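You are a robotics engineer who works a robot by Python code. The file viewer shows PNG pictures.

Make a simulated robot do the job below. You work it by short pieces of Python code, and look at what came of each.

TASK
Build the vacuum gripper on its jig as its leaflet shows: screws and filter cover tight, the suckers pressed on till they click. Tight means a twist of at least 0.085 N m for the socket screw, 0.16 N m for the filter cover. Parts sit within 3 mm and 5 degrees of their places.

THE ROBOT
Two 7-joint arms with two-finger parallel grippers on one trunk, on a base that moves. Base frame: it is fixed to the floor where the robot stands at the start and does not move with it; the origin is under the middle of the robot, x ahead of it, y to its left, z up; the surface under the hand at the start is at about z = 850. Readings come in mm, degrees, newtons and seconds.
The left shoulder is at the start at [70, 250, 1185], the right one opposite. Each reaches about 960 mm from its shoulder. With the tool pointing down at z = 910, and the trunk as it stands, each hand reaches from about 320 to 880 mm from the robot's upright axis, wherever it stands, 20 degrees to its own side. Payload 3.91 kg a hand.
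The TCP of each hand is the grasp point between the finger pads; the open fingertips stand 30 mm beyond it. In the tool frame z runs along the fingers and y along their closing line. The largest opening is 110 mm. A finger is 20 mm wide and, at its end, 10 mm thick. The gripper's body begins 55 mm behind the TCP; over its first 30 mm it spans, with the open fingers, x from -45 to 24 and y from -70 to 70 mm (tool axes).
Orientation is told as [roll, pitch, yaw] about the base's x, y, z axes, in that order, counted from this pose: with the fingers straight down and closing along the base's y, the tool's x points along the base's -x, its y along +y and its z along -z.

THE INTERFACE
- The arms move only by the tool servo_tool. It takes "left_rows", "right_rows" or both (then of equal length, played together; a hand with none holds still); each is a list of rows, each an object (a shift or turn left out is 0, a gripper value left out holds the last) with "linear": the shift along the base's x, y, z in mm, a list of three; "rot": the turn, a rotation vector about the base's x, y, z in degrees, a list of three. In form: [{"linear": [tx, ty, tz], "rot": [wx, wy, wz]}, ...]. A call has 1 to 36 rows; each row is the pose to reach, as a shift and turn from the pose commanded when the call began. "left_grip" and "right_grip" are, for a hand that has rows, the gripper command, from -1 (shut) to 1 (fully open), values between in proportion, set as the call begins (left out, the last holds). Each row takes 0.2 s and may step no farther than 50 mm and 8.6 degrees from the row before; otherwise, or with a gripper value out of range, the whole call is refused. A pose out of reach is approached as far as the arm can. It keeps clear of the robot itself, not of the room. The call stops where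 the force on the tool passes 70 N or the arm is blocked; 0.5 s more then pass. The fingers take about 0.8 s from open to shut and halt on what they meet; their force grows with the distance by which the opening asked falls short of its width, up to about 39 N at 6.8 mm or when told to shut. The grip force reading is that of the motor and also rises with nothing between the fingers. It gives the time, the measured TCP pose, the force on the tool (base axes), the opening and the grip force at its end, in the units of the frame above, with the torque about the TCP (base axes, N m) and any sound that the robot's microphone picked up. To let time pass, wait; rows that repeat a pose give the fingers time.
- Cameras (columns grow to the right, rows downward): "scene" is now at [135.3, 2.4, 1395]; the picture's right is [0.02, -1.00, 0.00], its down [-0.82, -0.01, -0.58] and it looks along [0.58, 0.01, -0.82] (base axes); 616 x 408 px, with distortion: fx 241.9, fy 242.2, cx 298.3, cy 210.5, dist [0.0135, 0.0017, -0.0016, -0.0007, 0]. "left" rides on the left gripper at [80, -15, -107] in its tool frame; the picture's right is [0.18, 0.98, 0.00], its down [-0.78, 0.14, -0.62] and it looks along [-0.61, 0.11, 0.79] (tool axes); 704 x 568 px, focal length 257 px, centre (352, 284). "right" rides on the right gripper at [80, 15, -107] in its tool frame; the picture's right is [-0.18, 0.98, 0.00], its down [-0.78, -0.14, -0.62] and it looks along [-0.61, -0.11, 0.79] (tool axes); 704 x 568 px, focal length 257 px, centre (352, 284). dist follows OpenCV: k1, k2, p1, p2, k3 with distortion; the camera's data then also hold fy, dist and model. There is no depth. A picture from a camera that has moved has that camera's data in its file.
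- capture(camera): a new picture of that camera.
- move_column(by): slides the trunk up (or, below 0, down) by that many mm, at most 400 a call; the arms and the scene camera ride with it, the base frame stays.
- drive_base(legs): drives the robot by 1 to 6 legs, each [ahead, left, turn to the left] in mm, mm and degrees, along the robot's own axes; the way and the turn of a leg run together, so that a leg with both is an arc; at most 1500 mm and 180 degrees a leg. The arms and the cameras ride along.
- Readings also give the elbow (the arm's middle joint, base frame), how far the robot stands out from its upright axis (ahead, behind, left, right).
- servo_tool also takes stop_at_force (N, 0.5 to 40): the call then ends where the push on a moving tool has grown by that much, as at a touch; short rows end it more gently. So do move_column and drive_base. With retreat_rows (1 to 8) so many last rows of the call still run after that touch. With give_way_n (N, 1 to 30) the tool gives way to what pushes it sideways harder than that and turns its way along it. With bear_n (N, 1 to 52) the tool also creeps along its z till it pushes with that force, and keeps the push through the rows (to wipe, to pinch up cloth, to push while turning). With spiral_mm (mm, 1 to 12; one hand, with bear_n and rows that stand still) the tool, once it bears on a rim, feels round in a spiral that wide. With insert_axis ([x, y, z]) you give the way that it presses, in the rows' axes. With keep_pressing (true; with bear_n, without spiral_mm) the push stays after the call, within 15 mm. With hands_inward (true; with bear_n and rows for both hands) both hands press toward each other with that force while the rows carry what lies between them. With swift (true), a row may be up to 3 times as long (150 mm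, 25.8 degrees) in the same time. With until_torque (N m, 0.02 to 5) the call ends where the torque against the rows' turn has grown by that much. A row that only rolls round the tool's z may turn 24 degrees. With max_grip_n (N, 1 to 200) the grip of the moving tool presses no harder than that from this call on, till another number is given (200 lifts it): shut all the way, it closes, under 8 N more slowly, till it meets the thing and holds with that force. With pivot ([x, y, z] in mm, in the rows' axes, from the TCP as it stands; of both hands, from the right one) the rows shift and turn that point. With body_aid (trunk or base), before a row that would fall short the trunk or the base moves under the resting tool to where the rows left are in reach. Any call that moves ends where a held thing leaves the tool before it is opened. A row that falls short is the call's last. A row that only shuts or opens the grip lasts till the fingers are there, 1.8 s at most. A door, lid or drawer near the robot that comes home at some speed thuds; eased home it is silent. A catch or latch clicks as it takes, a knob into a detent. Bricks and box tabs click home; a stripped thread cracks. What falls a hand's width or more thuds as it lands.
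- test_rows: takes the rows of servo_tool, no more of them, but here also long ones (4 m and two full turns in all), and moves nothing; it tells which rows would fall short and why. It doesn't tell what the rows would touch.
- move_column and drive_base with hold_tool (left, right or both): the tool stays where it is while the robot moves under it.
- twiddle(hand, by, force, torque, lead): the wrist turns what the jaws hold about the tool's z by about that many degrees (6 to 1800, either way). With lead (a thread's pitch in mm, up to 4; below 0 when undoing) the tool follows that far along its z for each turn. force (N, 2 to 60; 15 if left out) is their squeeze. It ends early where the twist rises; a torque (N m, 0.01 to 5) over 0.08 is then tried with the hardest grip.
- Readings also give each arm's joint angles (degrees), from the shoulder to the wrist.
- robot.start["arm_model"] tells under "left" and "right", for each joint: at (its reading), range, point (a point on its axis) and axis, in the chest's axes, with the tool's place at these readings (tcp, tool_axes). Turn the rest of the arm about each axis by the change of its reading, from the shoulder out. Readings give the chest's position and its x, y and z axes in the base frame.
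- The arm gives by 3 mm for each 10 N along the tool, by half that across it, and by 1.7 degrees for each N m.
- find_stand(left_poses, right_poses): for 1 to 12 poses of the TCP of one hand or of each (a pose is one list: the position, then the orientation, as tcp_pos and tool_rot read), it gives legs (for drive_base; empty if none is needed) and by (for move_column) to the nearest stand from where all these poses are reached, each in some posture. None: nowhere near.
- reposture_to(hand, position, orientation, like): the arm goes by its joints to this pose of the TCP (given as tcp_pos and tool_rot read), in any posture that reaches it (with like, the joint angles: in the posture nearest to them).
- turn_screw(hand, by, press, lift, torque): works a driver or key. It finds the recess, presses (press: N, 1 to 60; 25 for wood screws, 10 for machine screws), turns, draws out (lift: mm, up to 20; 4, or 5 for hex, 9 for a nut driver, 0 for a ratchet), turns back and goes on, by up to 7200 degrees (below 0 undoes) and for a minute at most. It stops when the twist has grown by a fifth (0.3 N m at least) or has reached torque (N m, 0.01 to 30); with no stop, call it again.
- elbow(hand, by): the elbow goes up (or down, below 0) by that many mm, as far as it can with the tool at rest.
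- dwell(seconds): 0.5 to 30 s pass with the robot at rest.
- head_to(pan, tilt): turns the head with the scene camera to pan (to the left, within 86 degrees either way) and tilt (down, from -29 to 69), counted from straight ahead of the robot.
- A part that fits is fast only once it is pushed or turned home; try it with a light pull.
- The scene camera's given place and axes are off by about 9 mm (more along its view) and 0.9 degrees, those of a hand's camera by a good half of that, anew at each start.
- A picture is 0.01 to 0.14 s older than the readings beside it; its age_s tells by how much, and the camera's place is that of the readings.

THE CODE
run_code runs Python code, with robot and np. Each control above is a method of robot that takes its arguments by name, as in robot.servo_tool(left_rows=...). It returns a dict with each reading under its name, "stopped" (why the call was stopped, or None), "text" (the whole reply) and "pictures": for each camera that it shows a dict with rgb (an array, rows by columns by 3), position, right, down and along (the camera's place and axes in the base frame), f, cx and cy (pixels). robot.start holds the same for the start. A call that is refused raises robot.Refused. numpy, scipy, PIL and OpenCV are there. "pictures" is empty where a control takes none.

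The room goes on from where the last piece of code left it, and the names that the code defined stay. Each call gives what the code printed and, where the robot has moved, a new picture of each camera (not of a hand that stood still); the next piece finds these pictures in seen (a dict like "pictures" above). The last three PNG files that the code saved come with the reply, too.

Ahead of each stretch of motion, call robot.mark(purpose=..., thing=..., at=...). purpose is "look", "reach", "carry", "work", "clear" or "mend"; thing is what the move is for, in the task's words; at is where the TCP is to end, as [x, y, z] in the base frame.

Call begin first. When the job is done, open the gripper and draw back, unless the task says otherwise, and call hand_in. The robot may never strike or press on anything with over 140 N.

Request:
begin()

```text
The code runs in /workdir/runs/start0.
clock: 0.0
left_tcp_pos: [511.8, 339.3, 1145.3]
left_tool_rot: [-0.1, 0.2, 0.1]
left_ft_force: [-0.5, 0.2, 0.0]
left_ft_torque: [-0.03, 0.0, 0.01]
left_grip_width: 109.9
left_grasp_force: 0.1
left_joint angles: [85.6, 60.0, -59.9, 110.5, 97.5, -115.2, 51.6]
left_elbow: [284.8, 589.9, 1177.1]
right_tcp_pos: [483.1, -136.0, 1185.7]
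right_tool_rot: [0.0, 0.1, 0.0]
right_ft_force: [-0.1, 0.1, -0.2]
right_ft_torque: [0.02, 0.0, 0.02]
right_grip_width: 110.0
right_grasp_force: 0.1
right_joint angles: [95.4, 35.3, -65.6, 112.0, -74.8, 113.4, -99.2]
right_elbow: [404.9, -466.5, 1223.6]
trunk travel left (down, up): [-620.0, 320.0]
robot x, y, heading: [0.1, 0.8, -0.1]
stands out: [569.0, 290.0, 672.0, 545.0]
chest position: [5.7, 0.6, 1184.2]
chest axes: [[1.0, 0.0, -0.0037], [0.0, 1.0, -0.0007], [0.0037, 0.0007, 1.0]]
head pan, tilt: [1.0, 54.5]
at 0 s; pictures: scene, right, left
```

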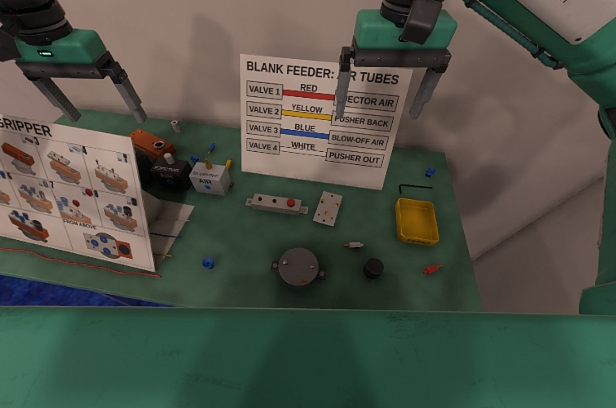

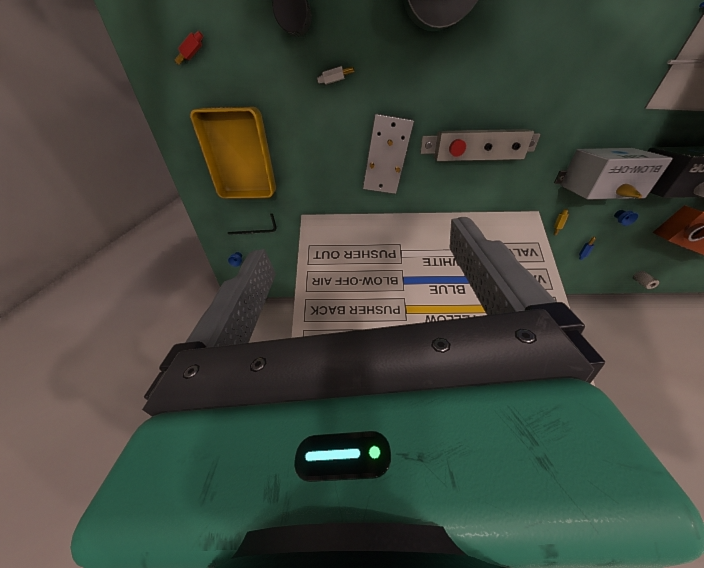

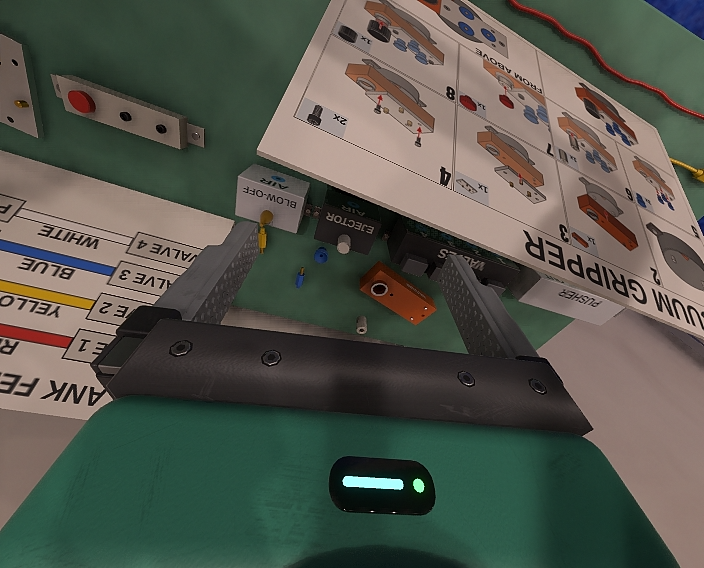

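```python
import numpy as np, cv2, os
from PIL import Image
print(os.getcwd())
print(robot.start.keys())
for k,v in robot.start['pictures'].items():
    print(k,{a:b for a,b in v.items() if a!='rgb'})
print(robot.start['arm_model'])
def save(img,name,scale=1,crop=None,rot=False):
    if isinstance(img,dict): img=img['rgb']
    if crop: img=img[crop[1]:crop[3],crop[0]:crop[2]]
    img=cv2.resize(np.ascontiguousarray(img),None,fx=scale,fy=scale,interpolation=cv2.INTER_CUBIC)
    if rot: img=img[::-1,::-1]
    Image.fromarray(img).save(name)
P0=robot.start['pictures']
save(P0['scene'],'s.png',2.5)
save(P0['left'],'l.png',3,crop=(250,0,704,350),rot=True)
save(P0['right'],'r.png',2.5,crop=(150,0,704,330),rot=True)
```

```text
/workdir/runs/start0
dict_keys(['stopped', 'text', 'clock', 'left_tcp_pos', 'left_tool_rot', 'left_ft_force', 'left_ft_torque', 'left_grip_width', 'left_grasp_force', 'left_joint angles', 'left_elbow', 'right_tcp_pos', 'right_tool_rot', 'right_ft_force', 'right_ft_torque', 'right_grip_width', 'right_grasp_force', 'right_joint angles', 'right_elbow', 'trunk travel left (down, up)', 'robot x, y, heading', 'stands out', 'chest position', 'chest axes', 'head pan, tilt', 'pictures', 'arm_model'])
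scene {'position': array([ 135.3,    2.4, 1395. ]), 'right': array([ 1.790e-02, -9.998e-01,  6.000e-04]), 'down': array([-0.8161, -0.0149, -0.5777]), 'along': array([ 0.5776,  0.0098, -0.8163]), 'f': 241.9, 'cx': 298.3, 'cy': 210.5, 'fy': 242.2, 'dist': array([ 0.0135,  0.0017, -0.0016, -0.0007,  0.    ]), 'model': 'radial', 'age_s': 0.039}
right {'position': array([ 401.9, -121.3, 1292.1]), 'right': array([ 1.782e-01,  9.840e-01, -9.000e-04]), 'down': array([ 0.7769, -0.1401,  0.6139]), 'along': array([ 0.6039, -0.1101, -0.7894]), 'f': 256.9, 'cx': 352.0, 'cy': 284.0, 'age_s': 0.046}
left {'position': array([ 432.3,  325.8, 1254.6]), 'right': array([-0.178 ,  0.9841, -0.0013]), 'down': array([0.7775, 0.1415, 0.6127]), 'along': array([ 0.6032,  0.1081, -0.7903]), 'f': 256.9, 'cx': 352.0, 'cy': 284.0, 'age_s': 0.049}
{'left': {'at': [85.59, 60.02, -59.91, 110.55, 97.49, -115.2, 51.59], 'range': [[-66.0, 170.0], [-23.0, 147.0], [-147.0, 147.0], [2.0, 144.0], [-164.0, 164.0], [-115.0, 115.0], [-172.0, 172.0]], 'point': [[65.6, 173.6, 0.7], [65.6, 249.2, 0.8], [125.4, 353.1, -3.6], [280.6, 587.0, -4.7], [361.7, 516.2, 48.6], [502.4, 337.8, 156.6], [502.7, 337.8, 101.6]], 'axis': [[0.0, -1.0, -0.0007], [0.0731, -0.0007, 0.9973], [-0.4984, -0.8662, 0.0359], [0.3699, -0.2499, -0.8948], [-0.5593, 0.7092, -0.4293], [-0.7838, -0.621, -0.0048], [-0.0062, 0.0001, 1.0]], 'slides': [False, False, False, False, False, False, False], 'tcp': [503.5, 337.8, -33.4], 'tool_axes': [[-1.0, 0.0004, -0.0062], [0.0004, 1.0, -0.0001], [0.0062, -0.0001, -1.0]]}, 'right': {'at': [95.37, 35.31, -65.61, 112.02, -74.78, 113.45, -99.18], 'range': [[-66.0, 170.0], [-23.0, 147.0], [-147.0, 147.0], [2.0, 144.0], [-164.0, 164.0], [-115.0, 115.0], [-172.0, 172.0]], 'point': [[65.6, -175.2, 0.5], [65.6, -250.8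, 0.4], [163.0, -320.2, 9.9], [400.1, -467.2, 41.3], [435.8, -365.1, 93.5], [472.1, -137.3, 194.0], [472.4, -137.3, 139.0]], 'axis': [[0.0, -1.0, -0.0007], [0.0973, 0.0007, -0.9953], [0.8121, -0.5781, 0.079], [-0.3262, -0.3376, 0.883], [0.1439, 0.9054, 0.3994], [-0.9871, 0.1597, -0.0063], [0.0065, 0.0005, -1.0]], 'slides': [False, False, False, False, False, False, False], 'tcp': [473.3, -137.2, 4.0], 'tool_axes': [[-1.0, 0.0002, -0.0065], [0.0002, 1.0, 0.0006], [0.0065, 0.0005, -1.0]]}}
at 0 s; pictures: s.png, l.png, r.png
```

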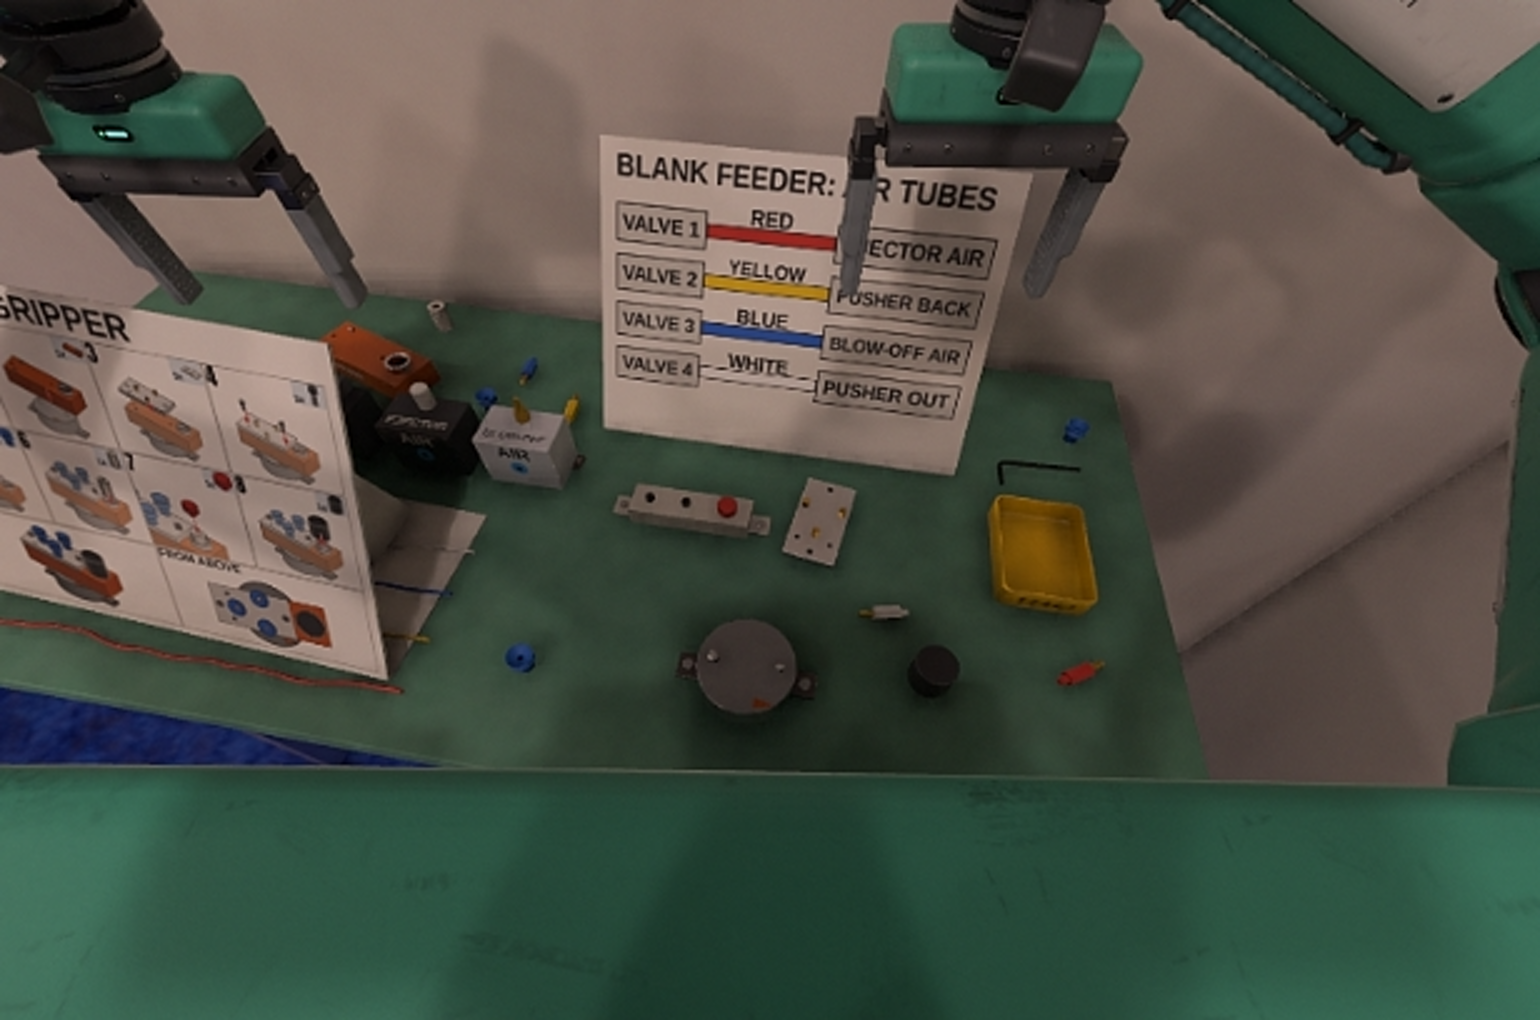

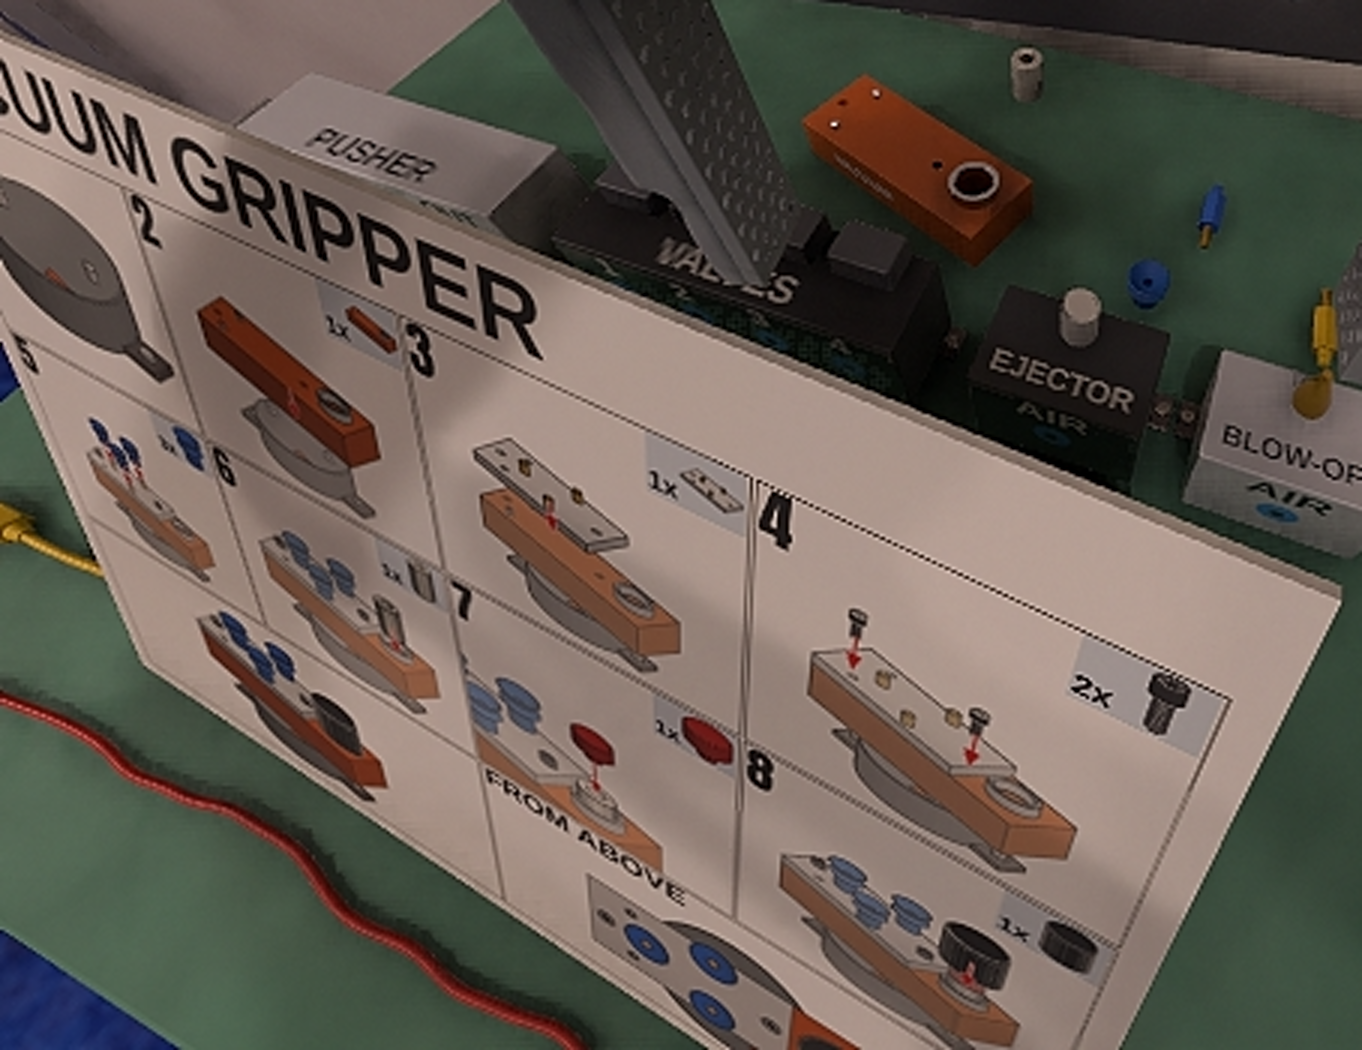

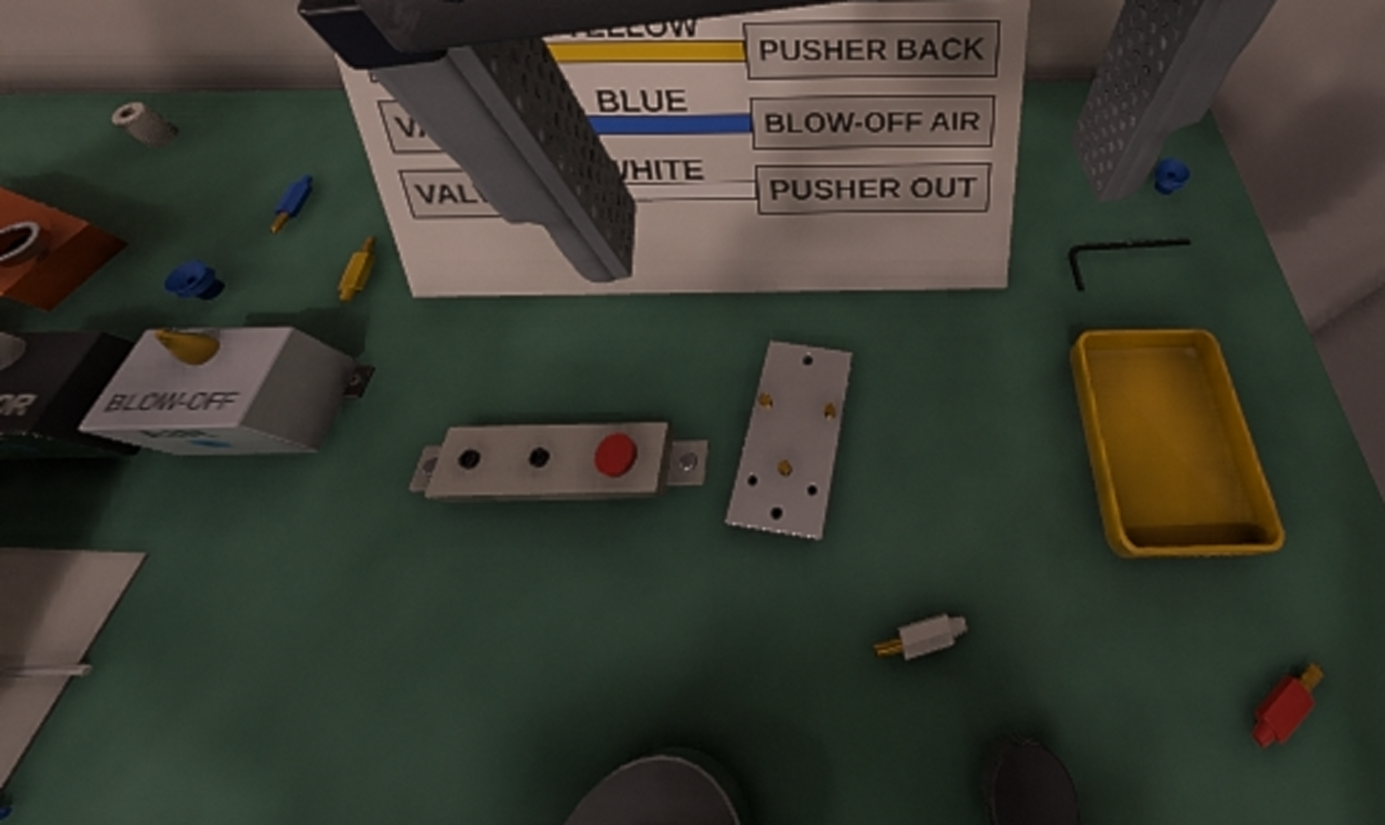

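```python
def ray(c,u,v):
    if 'dist' in c:
        K=np.array([[c['f'],0,c['cx']],[0,c['fy'],c['cy']],[0,0,1]])
        x,y=cv2.undistortPoints(np.array([[[u,v]]],float),K,np.array(c['dist']))[0,0]
    else:
        x=(u-c['cx'])/c['f']; y=(v-c['cy'])/c['f']
    d=np.array(c['along'])+x*np.array(c['right'])+y*np.array(c['down'])
    return np.array(c['position'],float),d/np.linalg.norm(d)
def onz(c,u,v,z):
    p,d=ray(c,u,v); return p+d*(z-p[2])/d[2]
def proj(c,P):
    q=np.array(P,float)-c['position']; X=np.array([q@c['right'],q@c['down'],q@c['along']])
    if 'dist' in c:
        K=np.array([[c['f'],0,c['cx']],[0,c['fy'],c['cy']],[0,0,1]])
        return cv2.projectPoints(X[None],np.zeros(3),np.zeros(3),K,np.array(c['dist']))[0][0,0]
    return np.array([c['cx']+c['f']*X[0]/X[2],c['cy']+c['f']*X[1]/X[2]])
def tri(*obs):
    A=np.zeros((3,3));b=np.zeros(3)
    rs=[ray(*o) for o in obs]
    for p,d in rs:
        M=np.eye(3)-np.outer(d,d);A+=M;b+=M@p
    X=np.linalg.solve(A,b)
    return X,[round(float(np.linalg.norm((np.eye(3)-np.outer(d,d))@(X-p))),2) for p,d in rs]
np.set_printoptions(precision=2,suppress=True)
S=P0['scene']
for n,(u,v) in dict(jig=(298,268),cover=(373,270),sA=(208,264),sB=(194,160),sC=(430,173),key=(415,187),plate=(327,209),holder=(277,208),body=(152,148),filt=(177,131),leafBR=(155,271),signL=(241,171),signR=(382,190),frontedge=(100,290),backR=(445,152)).items():
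    print(n,onz(S,u,v,850))
robot.mark(purpose="look",thing="leaflet",at=[511.8,339.3,1145.3])
r=robot.head_to(pan=45,tilt=42)
print(r['text'])
c=robot.capture(camera='scene'); S1=c['pictures']['scene']
save(S1,'s.png',2.5)
```

```text
jig [354.65   6.66 850.  ]
cover [ 352.96 -169.64  850.  ]
sA [360.95 221.04 850.  ]
sB [713.3  348.02 850.  ]
sC [ 669.46 -394.95  850.  ]
key [ 611.85 -334.36  850.  ]
plate [527.46 -70.52 850.  ]
holder [528.34  68.28 850.  ]
body [766.79 501.99 850.  ]
filt [858.7  446.68 850.  ]
leafBR [341.76 339.81 850.  ]
signL [667.94 189.87 850.  ]
signR [ 598.77 -235.13  850.  ]
frontedge [296.5  444.27 850.  ]
backR [ 765.72 -471.89  850.  ]
clock: 1.5
left_tcp_pos: [512.1, 339.1, 1145.2]
left_tool_rot: [-0.1, 0.2, 0.1]
left_ft_force: [-0.3, 0.3, 0.8]
left_ft_torque: [0.0, 0.0, 0.04]
left_grip_width: 109.9
left_grasp_force: 0.0
left_joint angles: [85.6, 60.0, -59.9, 110.5, 97.5, -115.2, 51.6]
left_elbow: [284.8, 589.9, 1177.1]
right_tcp_pos: [483.5, -136.2, 1185.9]
right_tool_rot: [-0.1, 0.1, 0.0]
right_ft_force: [-0.6, 0.2, -0.1]
right_ft_torque: [-0.02, 0.04, 0.03]
right_grip_width: 110.0
right_grasp_force: 0.1
right_joint angles: [95.4, 35.3, -65.6, 111.9, -74.7, 113.5, -99.2]
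right_elbow: [404.9, -466.5, 1223.6]
trunk travel left (down, up): [-620.0, 320.0]
robot x, y, heading: [0.1, 0.8, -0.1]
stands out: [570.0, 290.0, 672.0, 545.0]
chest position: [5.7, 0.6, 1184.2]
chest axes: [[1.0, 0.0, -0.0037], [0.0, 1.0, -0.0007], [0.0037, 0.0007, 1.0]]
head pan, tilt: [45.1, 42.1]
at 2 s; pictures: scene, s.png
```

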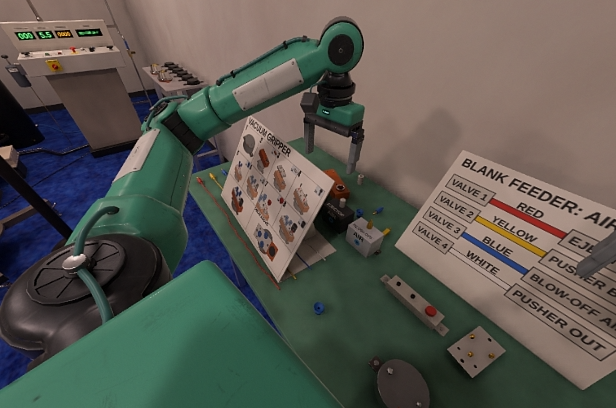

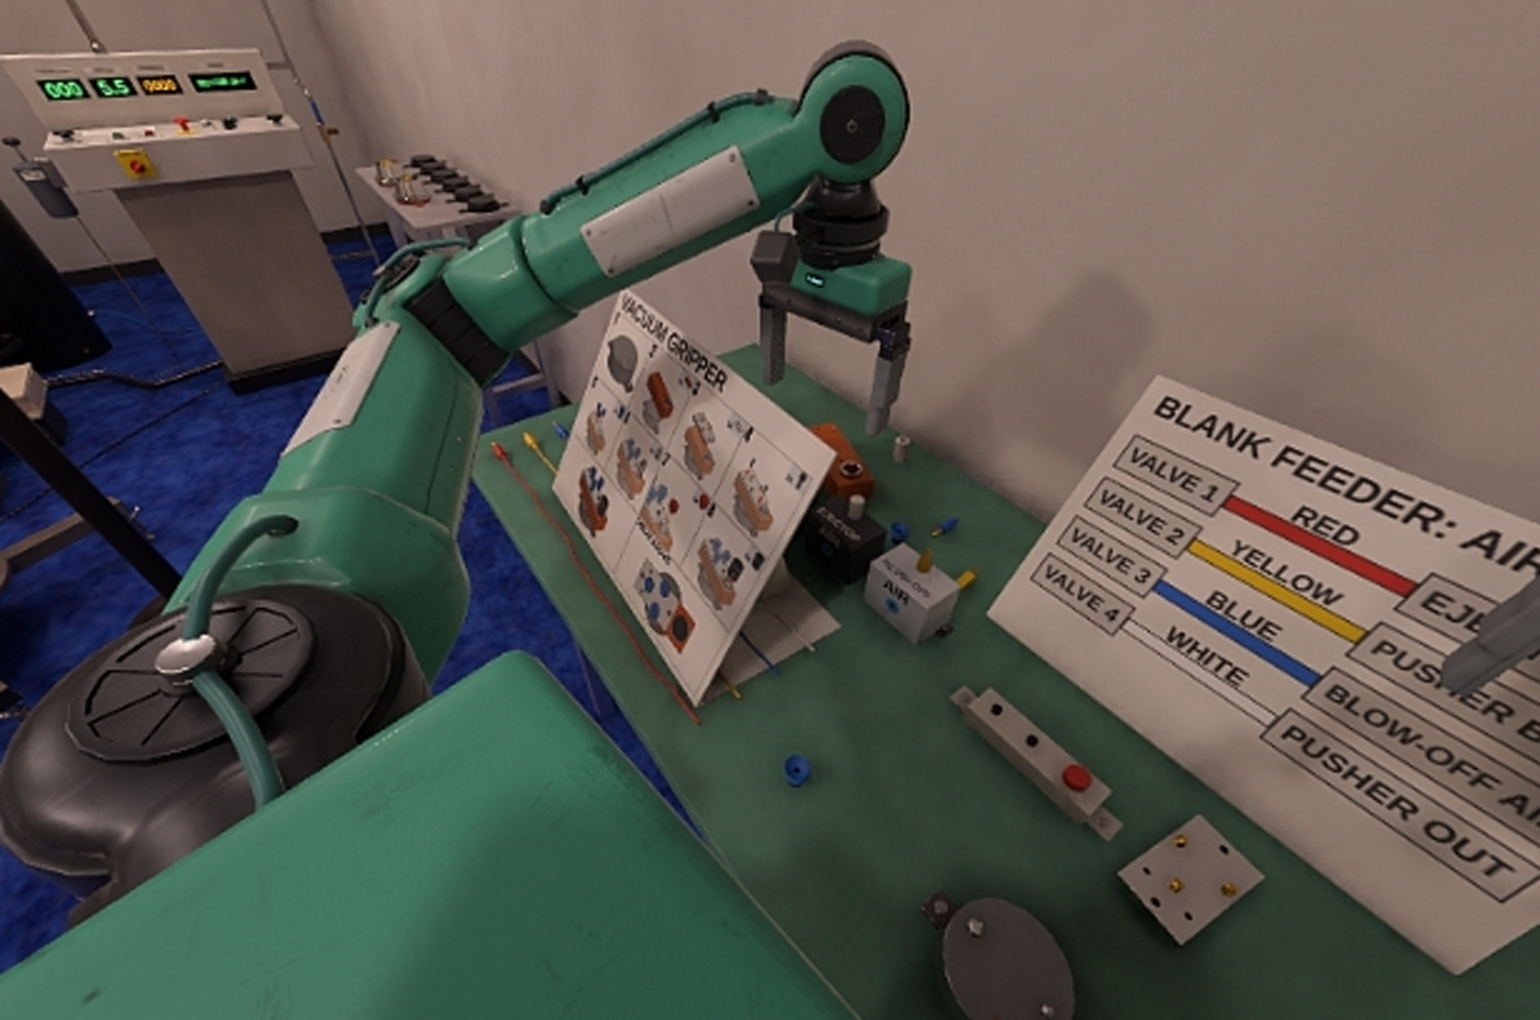

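```python
def cap(cam,n=1):
    ims=[];c=None
    for i in range(n):
        c=robot.capture(camera=cam)['pictures'][cam]; ims.append(c['rgb'].astype(np.float32))
    c=dict(c); c['rgb']=np.clip(np.mean(ims,0)+.5,0,255).astype(np.uint8); return c
L0=cap('left',4); R0=cap('right',4); S1=cap('scene',4)
TR=tri((S1,836/2.5,455/2.5),(L0,704-1338/3,350-603/3),(S,329/2.5,343/2.5));print(TR)
BR=onz(S1,697/2.5,705/2.5,852);BL=onz(S1,553/2.5,487/2.5,852);print(BR,BL, tri((S1,553/2.5,487/2.5),(L0,704-143/3,350-663/3)))
TRp=TR[0]
def projN(c,P):
    q=P-c['position']; X=np.stack([q@c['right'],q@c['down'],q@c['along']],-1)
    x=X[...,0]/X[...,2];y=X[...,1]/X[...,2]
    if 'dist' in c:
        k1,k2,p1,p2,k3=c['dist'];r2=x*x+y*y;f=1+k1*r2+k2*r2*r2
        x,y=x*f+2*p1*x*y+p2*(r2+2*x*x),y*f+p1*(r2+2*y*y)+2*p2*x*y
    return (c['cx']+c['f']*x).astype(np.float32),(c['cy']+c.get('fy',c['f'])*y).astype(np.float32)
def warp(c,O,U,V,w,h):
    a,b=np.meshgrid(np.arange(w),np.arange(h)); P=O+a[...,None]*U+b[...,None]*V
    mx,my=projN(c,P); return cv2.remap(c['rgb'],mx,my,cv2.INTER_CUBIC)
TL=TRp+BL-BR
W=1500;H=int(W*np.linalg.norm(TRp-BR)/np.linalg.norm(BL-BR))
Image.fromarray(warp(L0,TL-0.05*(BR-BL),1.1*(BR-BL)/W,1.1*(BR-TRp)/H,W,H)).save('a.png')
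Image.fromarray(warp(S,TL-0.05*(BR-BL),1.1*(BR-BL)/W,1.1*(BR-TRp)/H,W,H)).save('b.png')
Image.fromarray(warp(S1,TL-0.05*(BR-BL),1.1*(BR-BL)/W,1.1*(BR-TRp)/H,W,H)).save('c.png')
```

```text
(array([ 460.04,  291.39, 1131.  ]), [9.71, 2.32, 7.46])
[325.56 345.5  852.  ] [415.84 769.51 852.  ] (array([404.13, 729.45, 872.34]), [9.49, 9.49])
at 2 s; pictures: a.png, b.png, c.png
```

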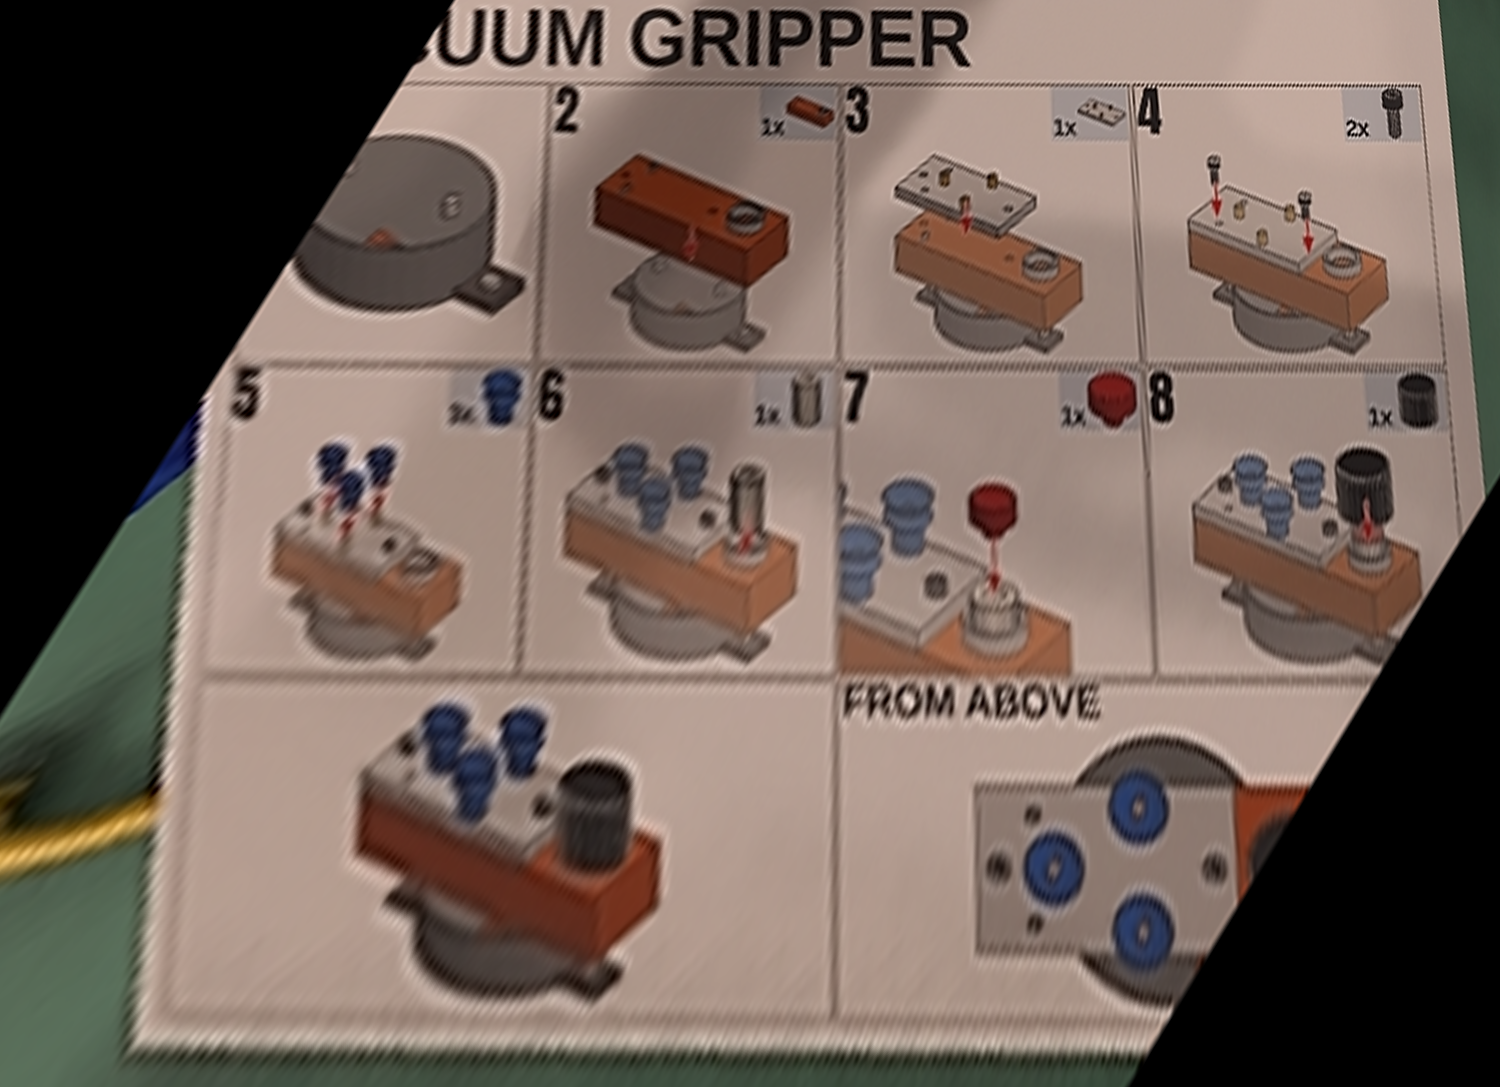

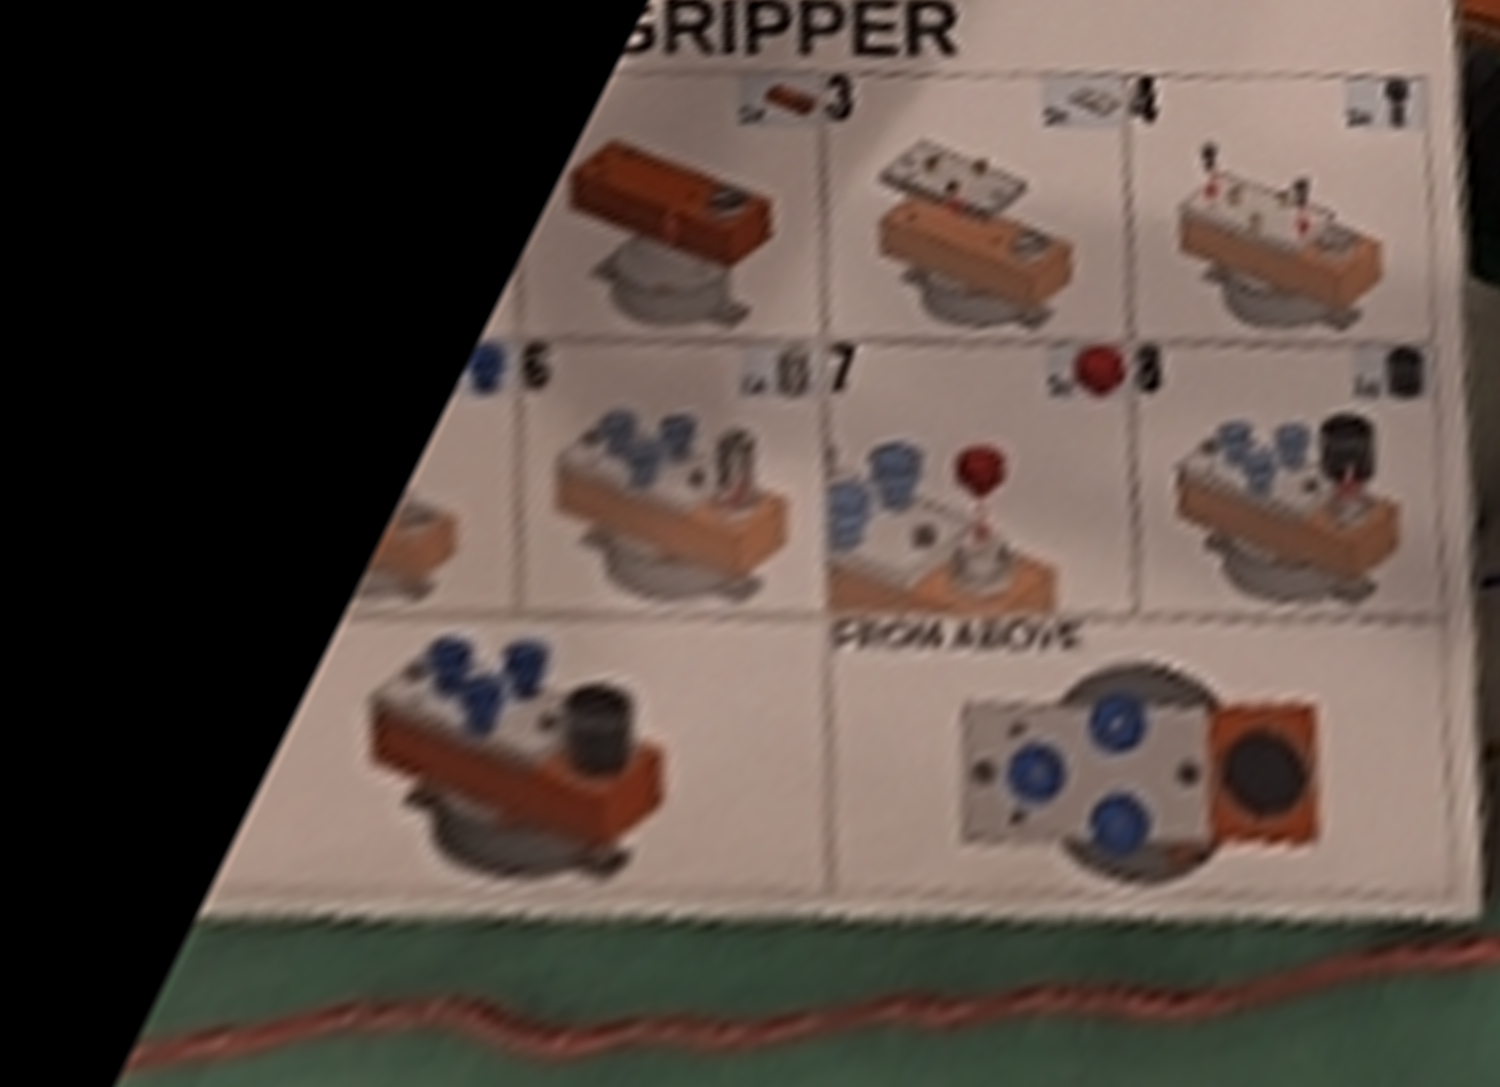

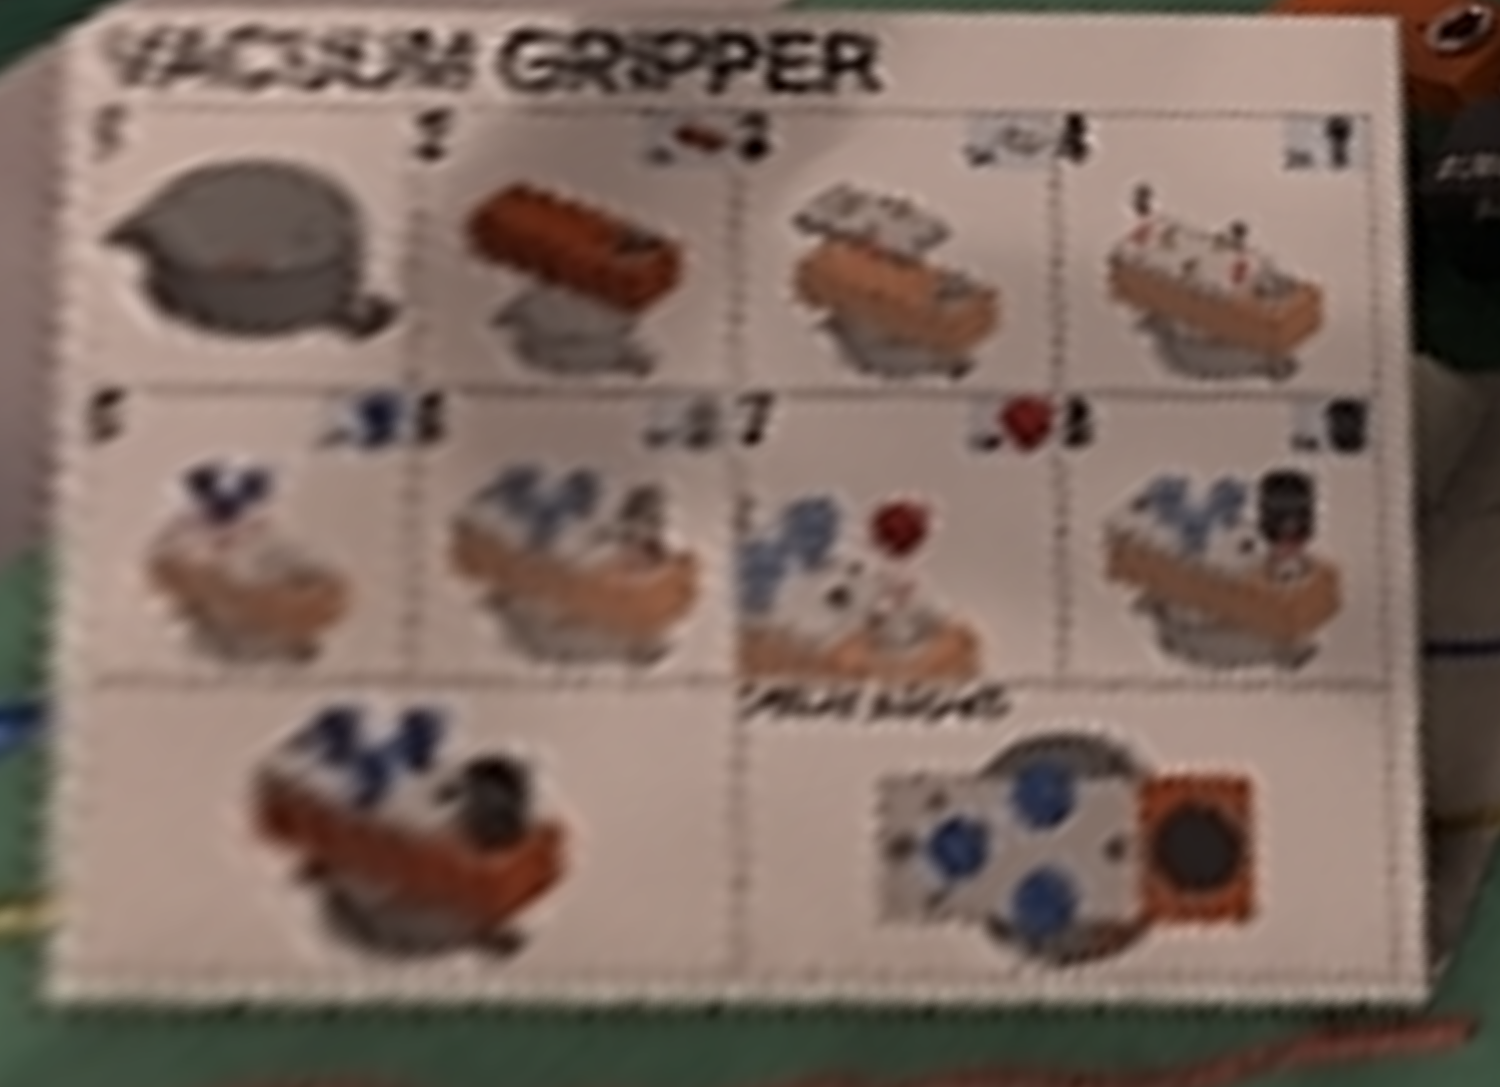

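```python
def top(c,z,xr,yr,s,name=None,step=None,gain=1.0,marks=()):
    # top view: up = +x, left = +y
    w=int((yr[1]-yr[0])*s);h=int((xr[1]-xr[0])*s)
    im=warp(c,np.array([xr[1],yr[1],z],float),np.array([0,-1/s,0]),np.array([-1/s,0,0]),w,h)
    im=np.clip(255*(im/255.)**(1/gain),0,255).astype(np.uint8).copy()
    step=step or 50
    ov=im.copy()
    for x in range(int(np.ceil(xr[0]/step))*step,int(xr[1])+1,step):
        v=int(round((xr[1]-x)*s));cv2.line(ov,(0,v),(w,v),(255,255,0),1)
    for y in range(int(np.ceil(yr[0]/step))*step,int(yr[1])+1,step):
        u=int(round((yr[1]-y)*s));cv2.line(ov,(u,0),(u,h),(255,255,0),1)
    im=cv2.addWeighted(ov,.25,im,.75,0)
    for x in range(int(np.ceil(xr[0]/step))*step,int(xr[1])+1,step):
        cv2.putText(im,str(x),(2,int((xr[1]-x)*s)-2),0,.45,(255,255,0),1)
    for y in range(int(np.ceil(yr[0]/step))*step,int(yr[1])+1,step):
        cv2.putText(im,str(y),(int((yr[1]-y)*s)+2,12),0,.45,(255,255,0),1)
    for m in marks:
        p=(int(round((yr[1]-m[1])*s*16)),int(round((xr[1]-m[0])*s*16)))
        cv2.circle(im,p,int(m[2]*s*16) if len(m)>2 else 32,(255,0,255),1,cv2.LINE_AA,4)
    if name: Image.fromarray(im).save(name)
    return im
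def zoom(c,box,s,name=None,step=10,gain=1.0,pts=(),lines=()):
    x0,y0,x1,y1=box
    w=int((x1-x0)*s);h=int((y1-y0)*s)
    a,b=np.meshgrid(np.arange(w),np.arange(h))
    im=cv2.remap(c['rgb'],(x0+a/s).astype(np.float32),(y0+b/s).astype(np.float32),cv2.INTER_CUBIC)
    im=np.clip(255*(im/255.)**(1/gain),0,255).astype(np.uint8).copy()
    for x in range(int(np.ceil(x0/step))*step,int(x1),step):
        u=int((x-x0)*s);cv2.line(im,(u,0),(u,6),(255,255,0),1);cv2.putText(im,str(x),(u+2,16),0,.4,(255,255,0),1)
    for y in range(int(np.ceil(y0/step))*step,int(y1),step):
        v=int((y-y0)*s);cv2.line(im,(0,v),(6,v),(255,255,0),1);cv2.putText(im,str(y),(8,v+4),0,.4,(255,255,0),1)
    for p in pts:
        cv2.drawMarker(im,(int(round((p[0]-x0)*s)),int(round((p[1]-y0)*s))),(255,0,255),cv2.MARKER_CROSS,9,1)
    for L in lines:
        q=np.round((np.array(L)-[x0,y0])*s*16).astype(np.int32);cv2.polylines(im,[q],False,(0,255,255),1,cv2.LINE_AA,4)
    if name: Image.fromarray(im).save(name)
    return im
top(S,850,(200,1000),(-550,850),1.1,'a.png',100,1.3)
zoom(L0,(220,150,480,350),6,'b.png',20,1.3)
zoom(R0,(400,0,704,310),4,'c.png',20,1.3)
```

```text
at 2 s; pictures: a.png, b.png, c.png
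```

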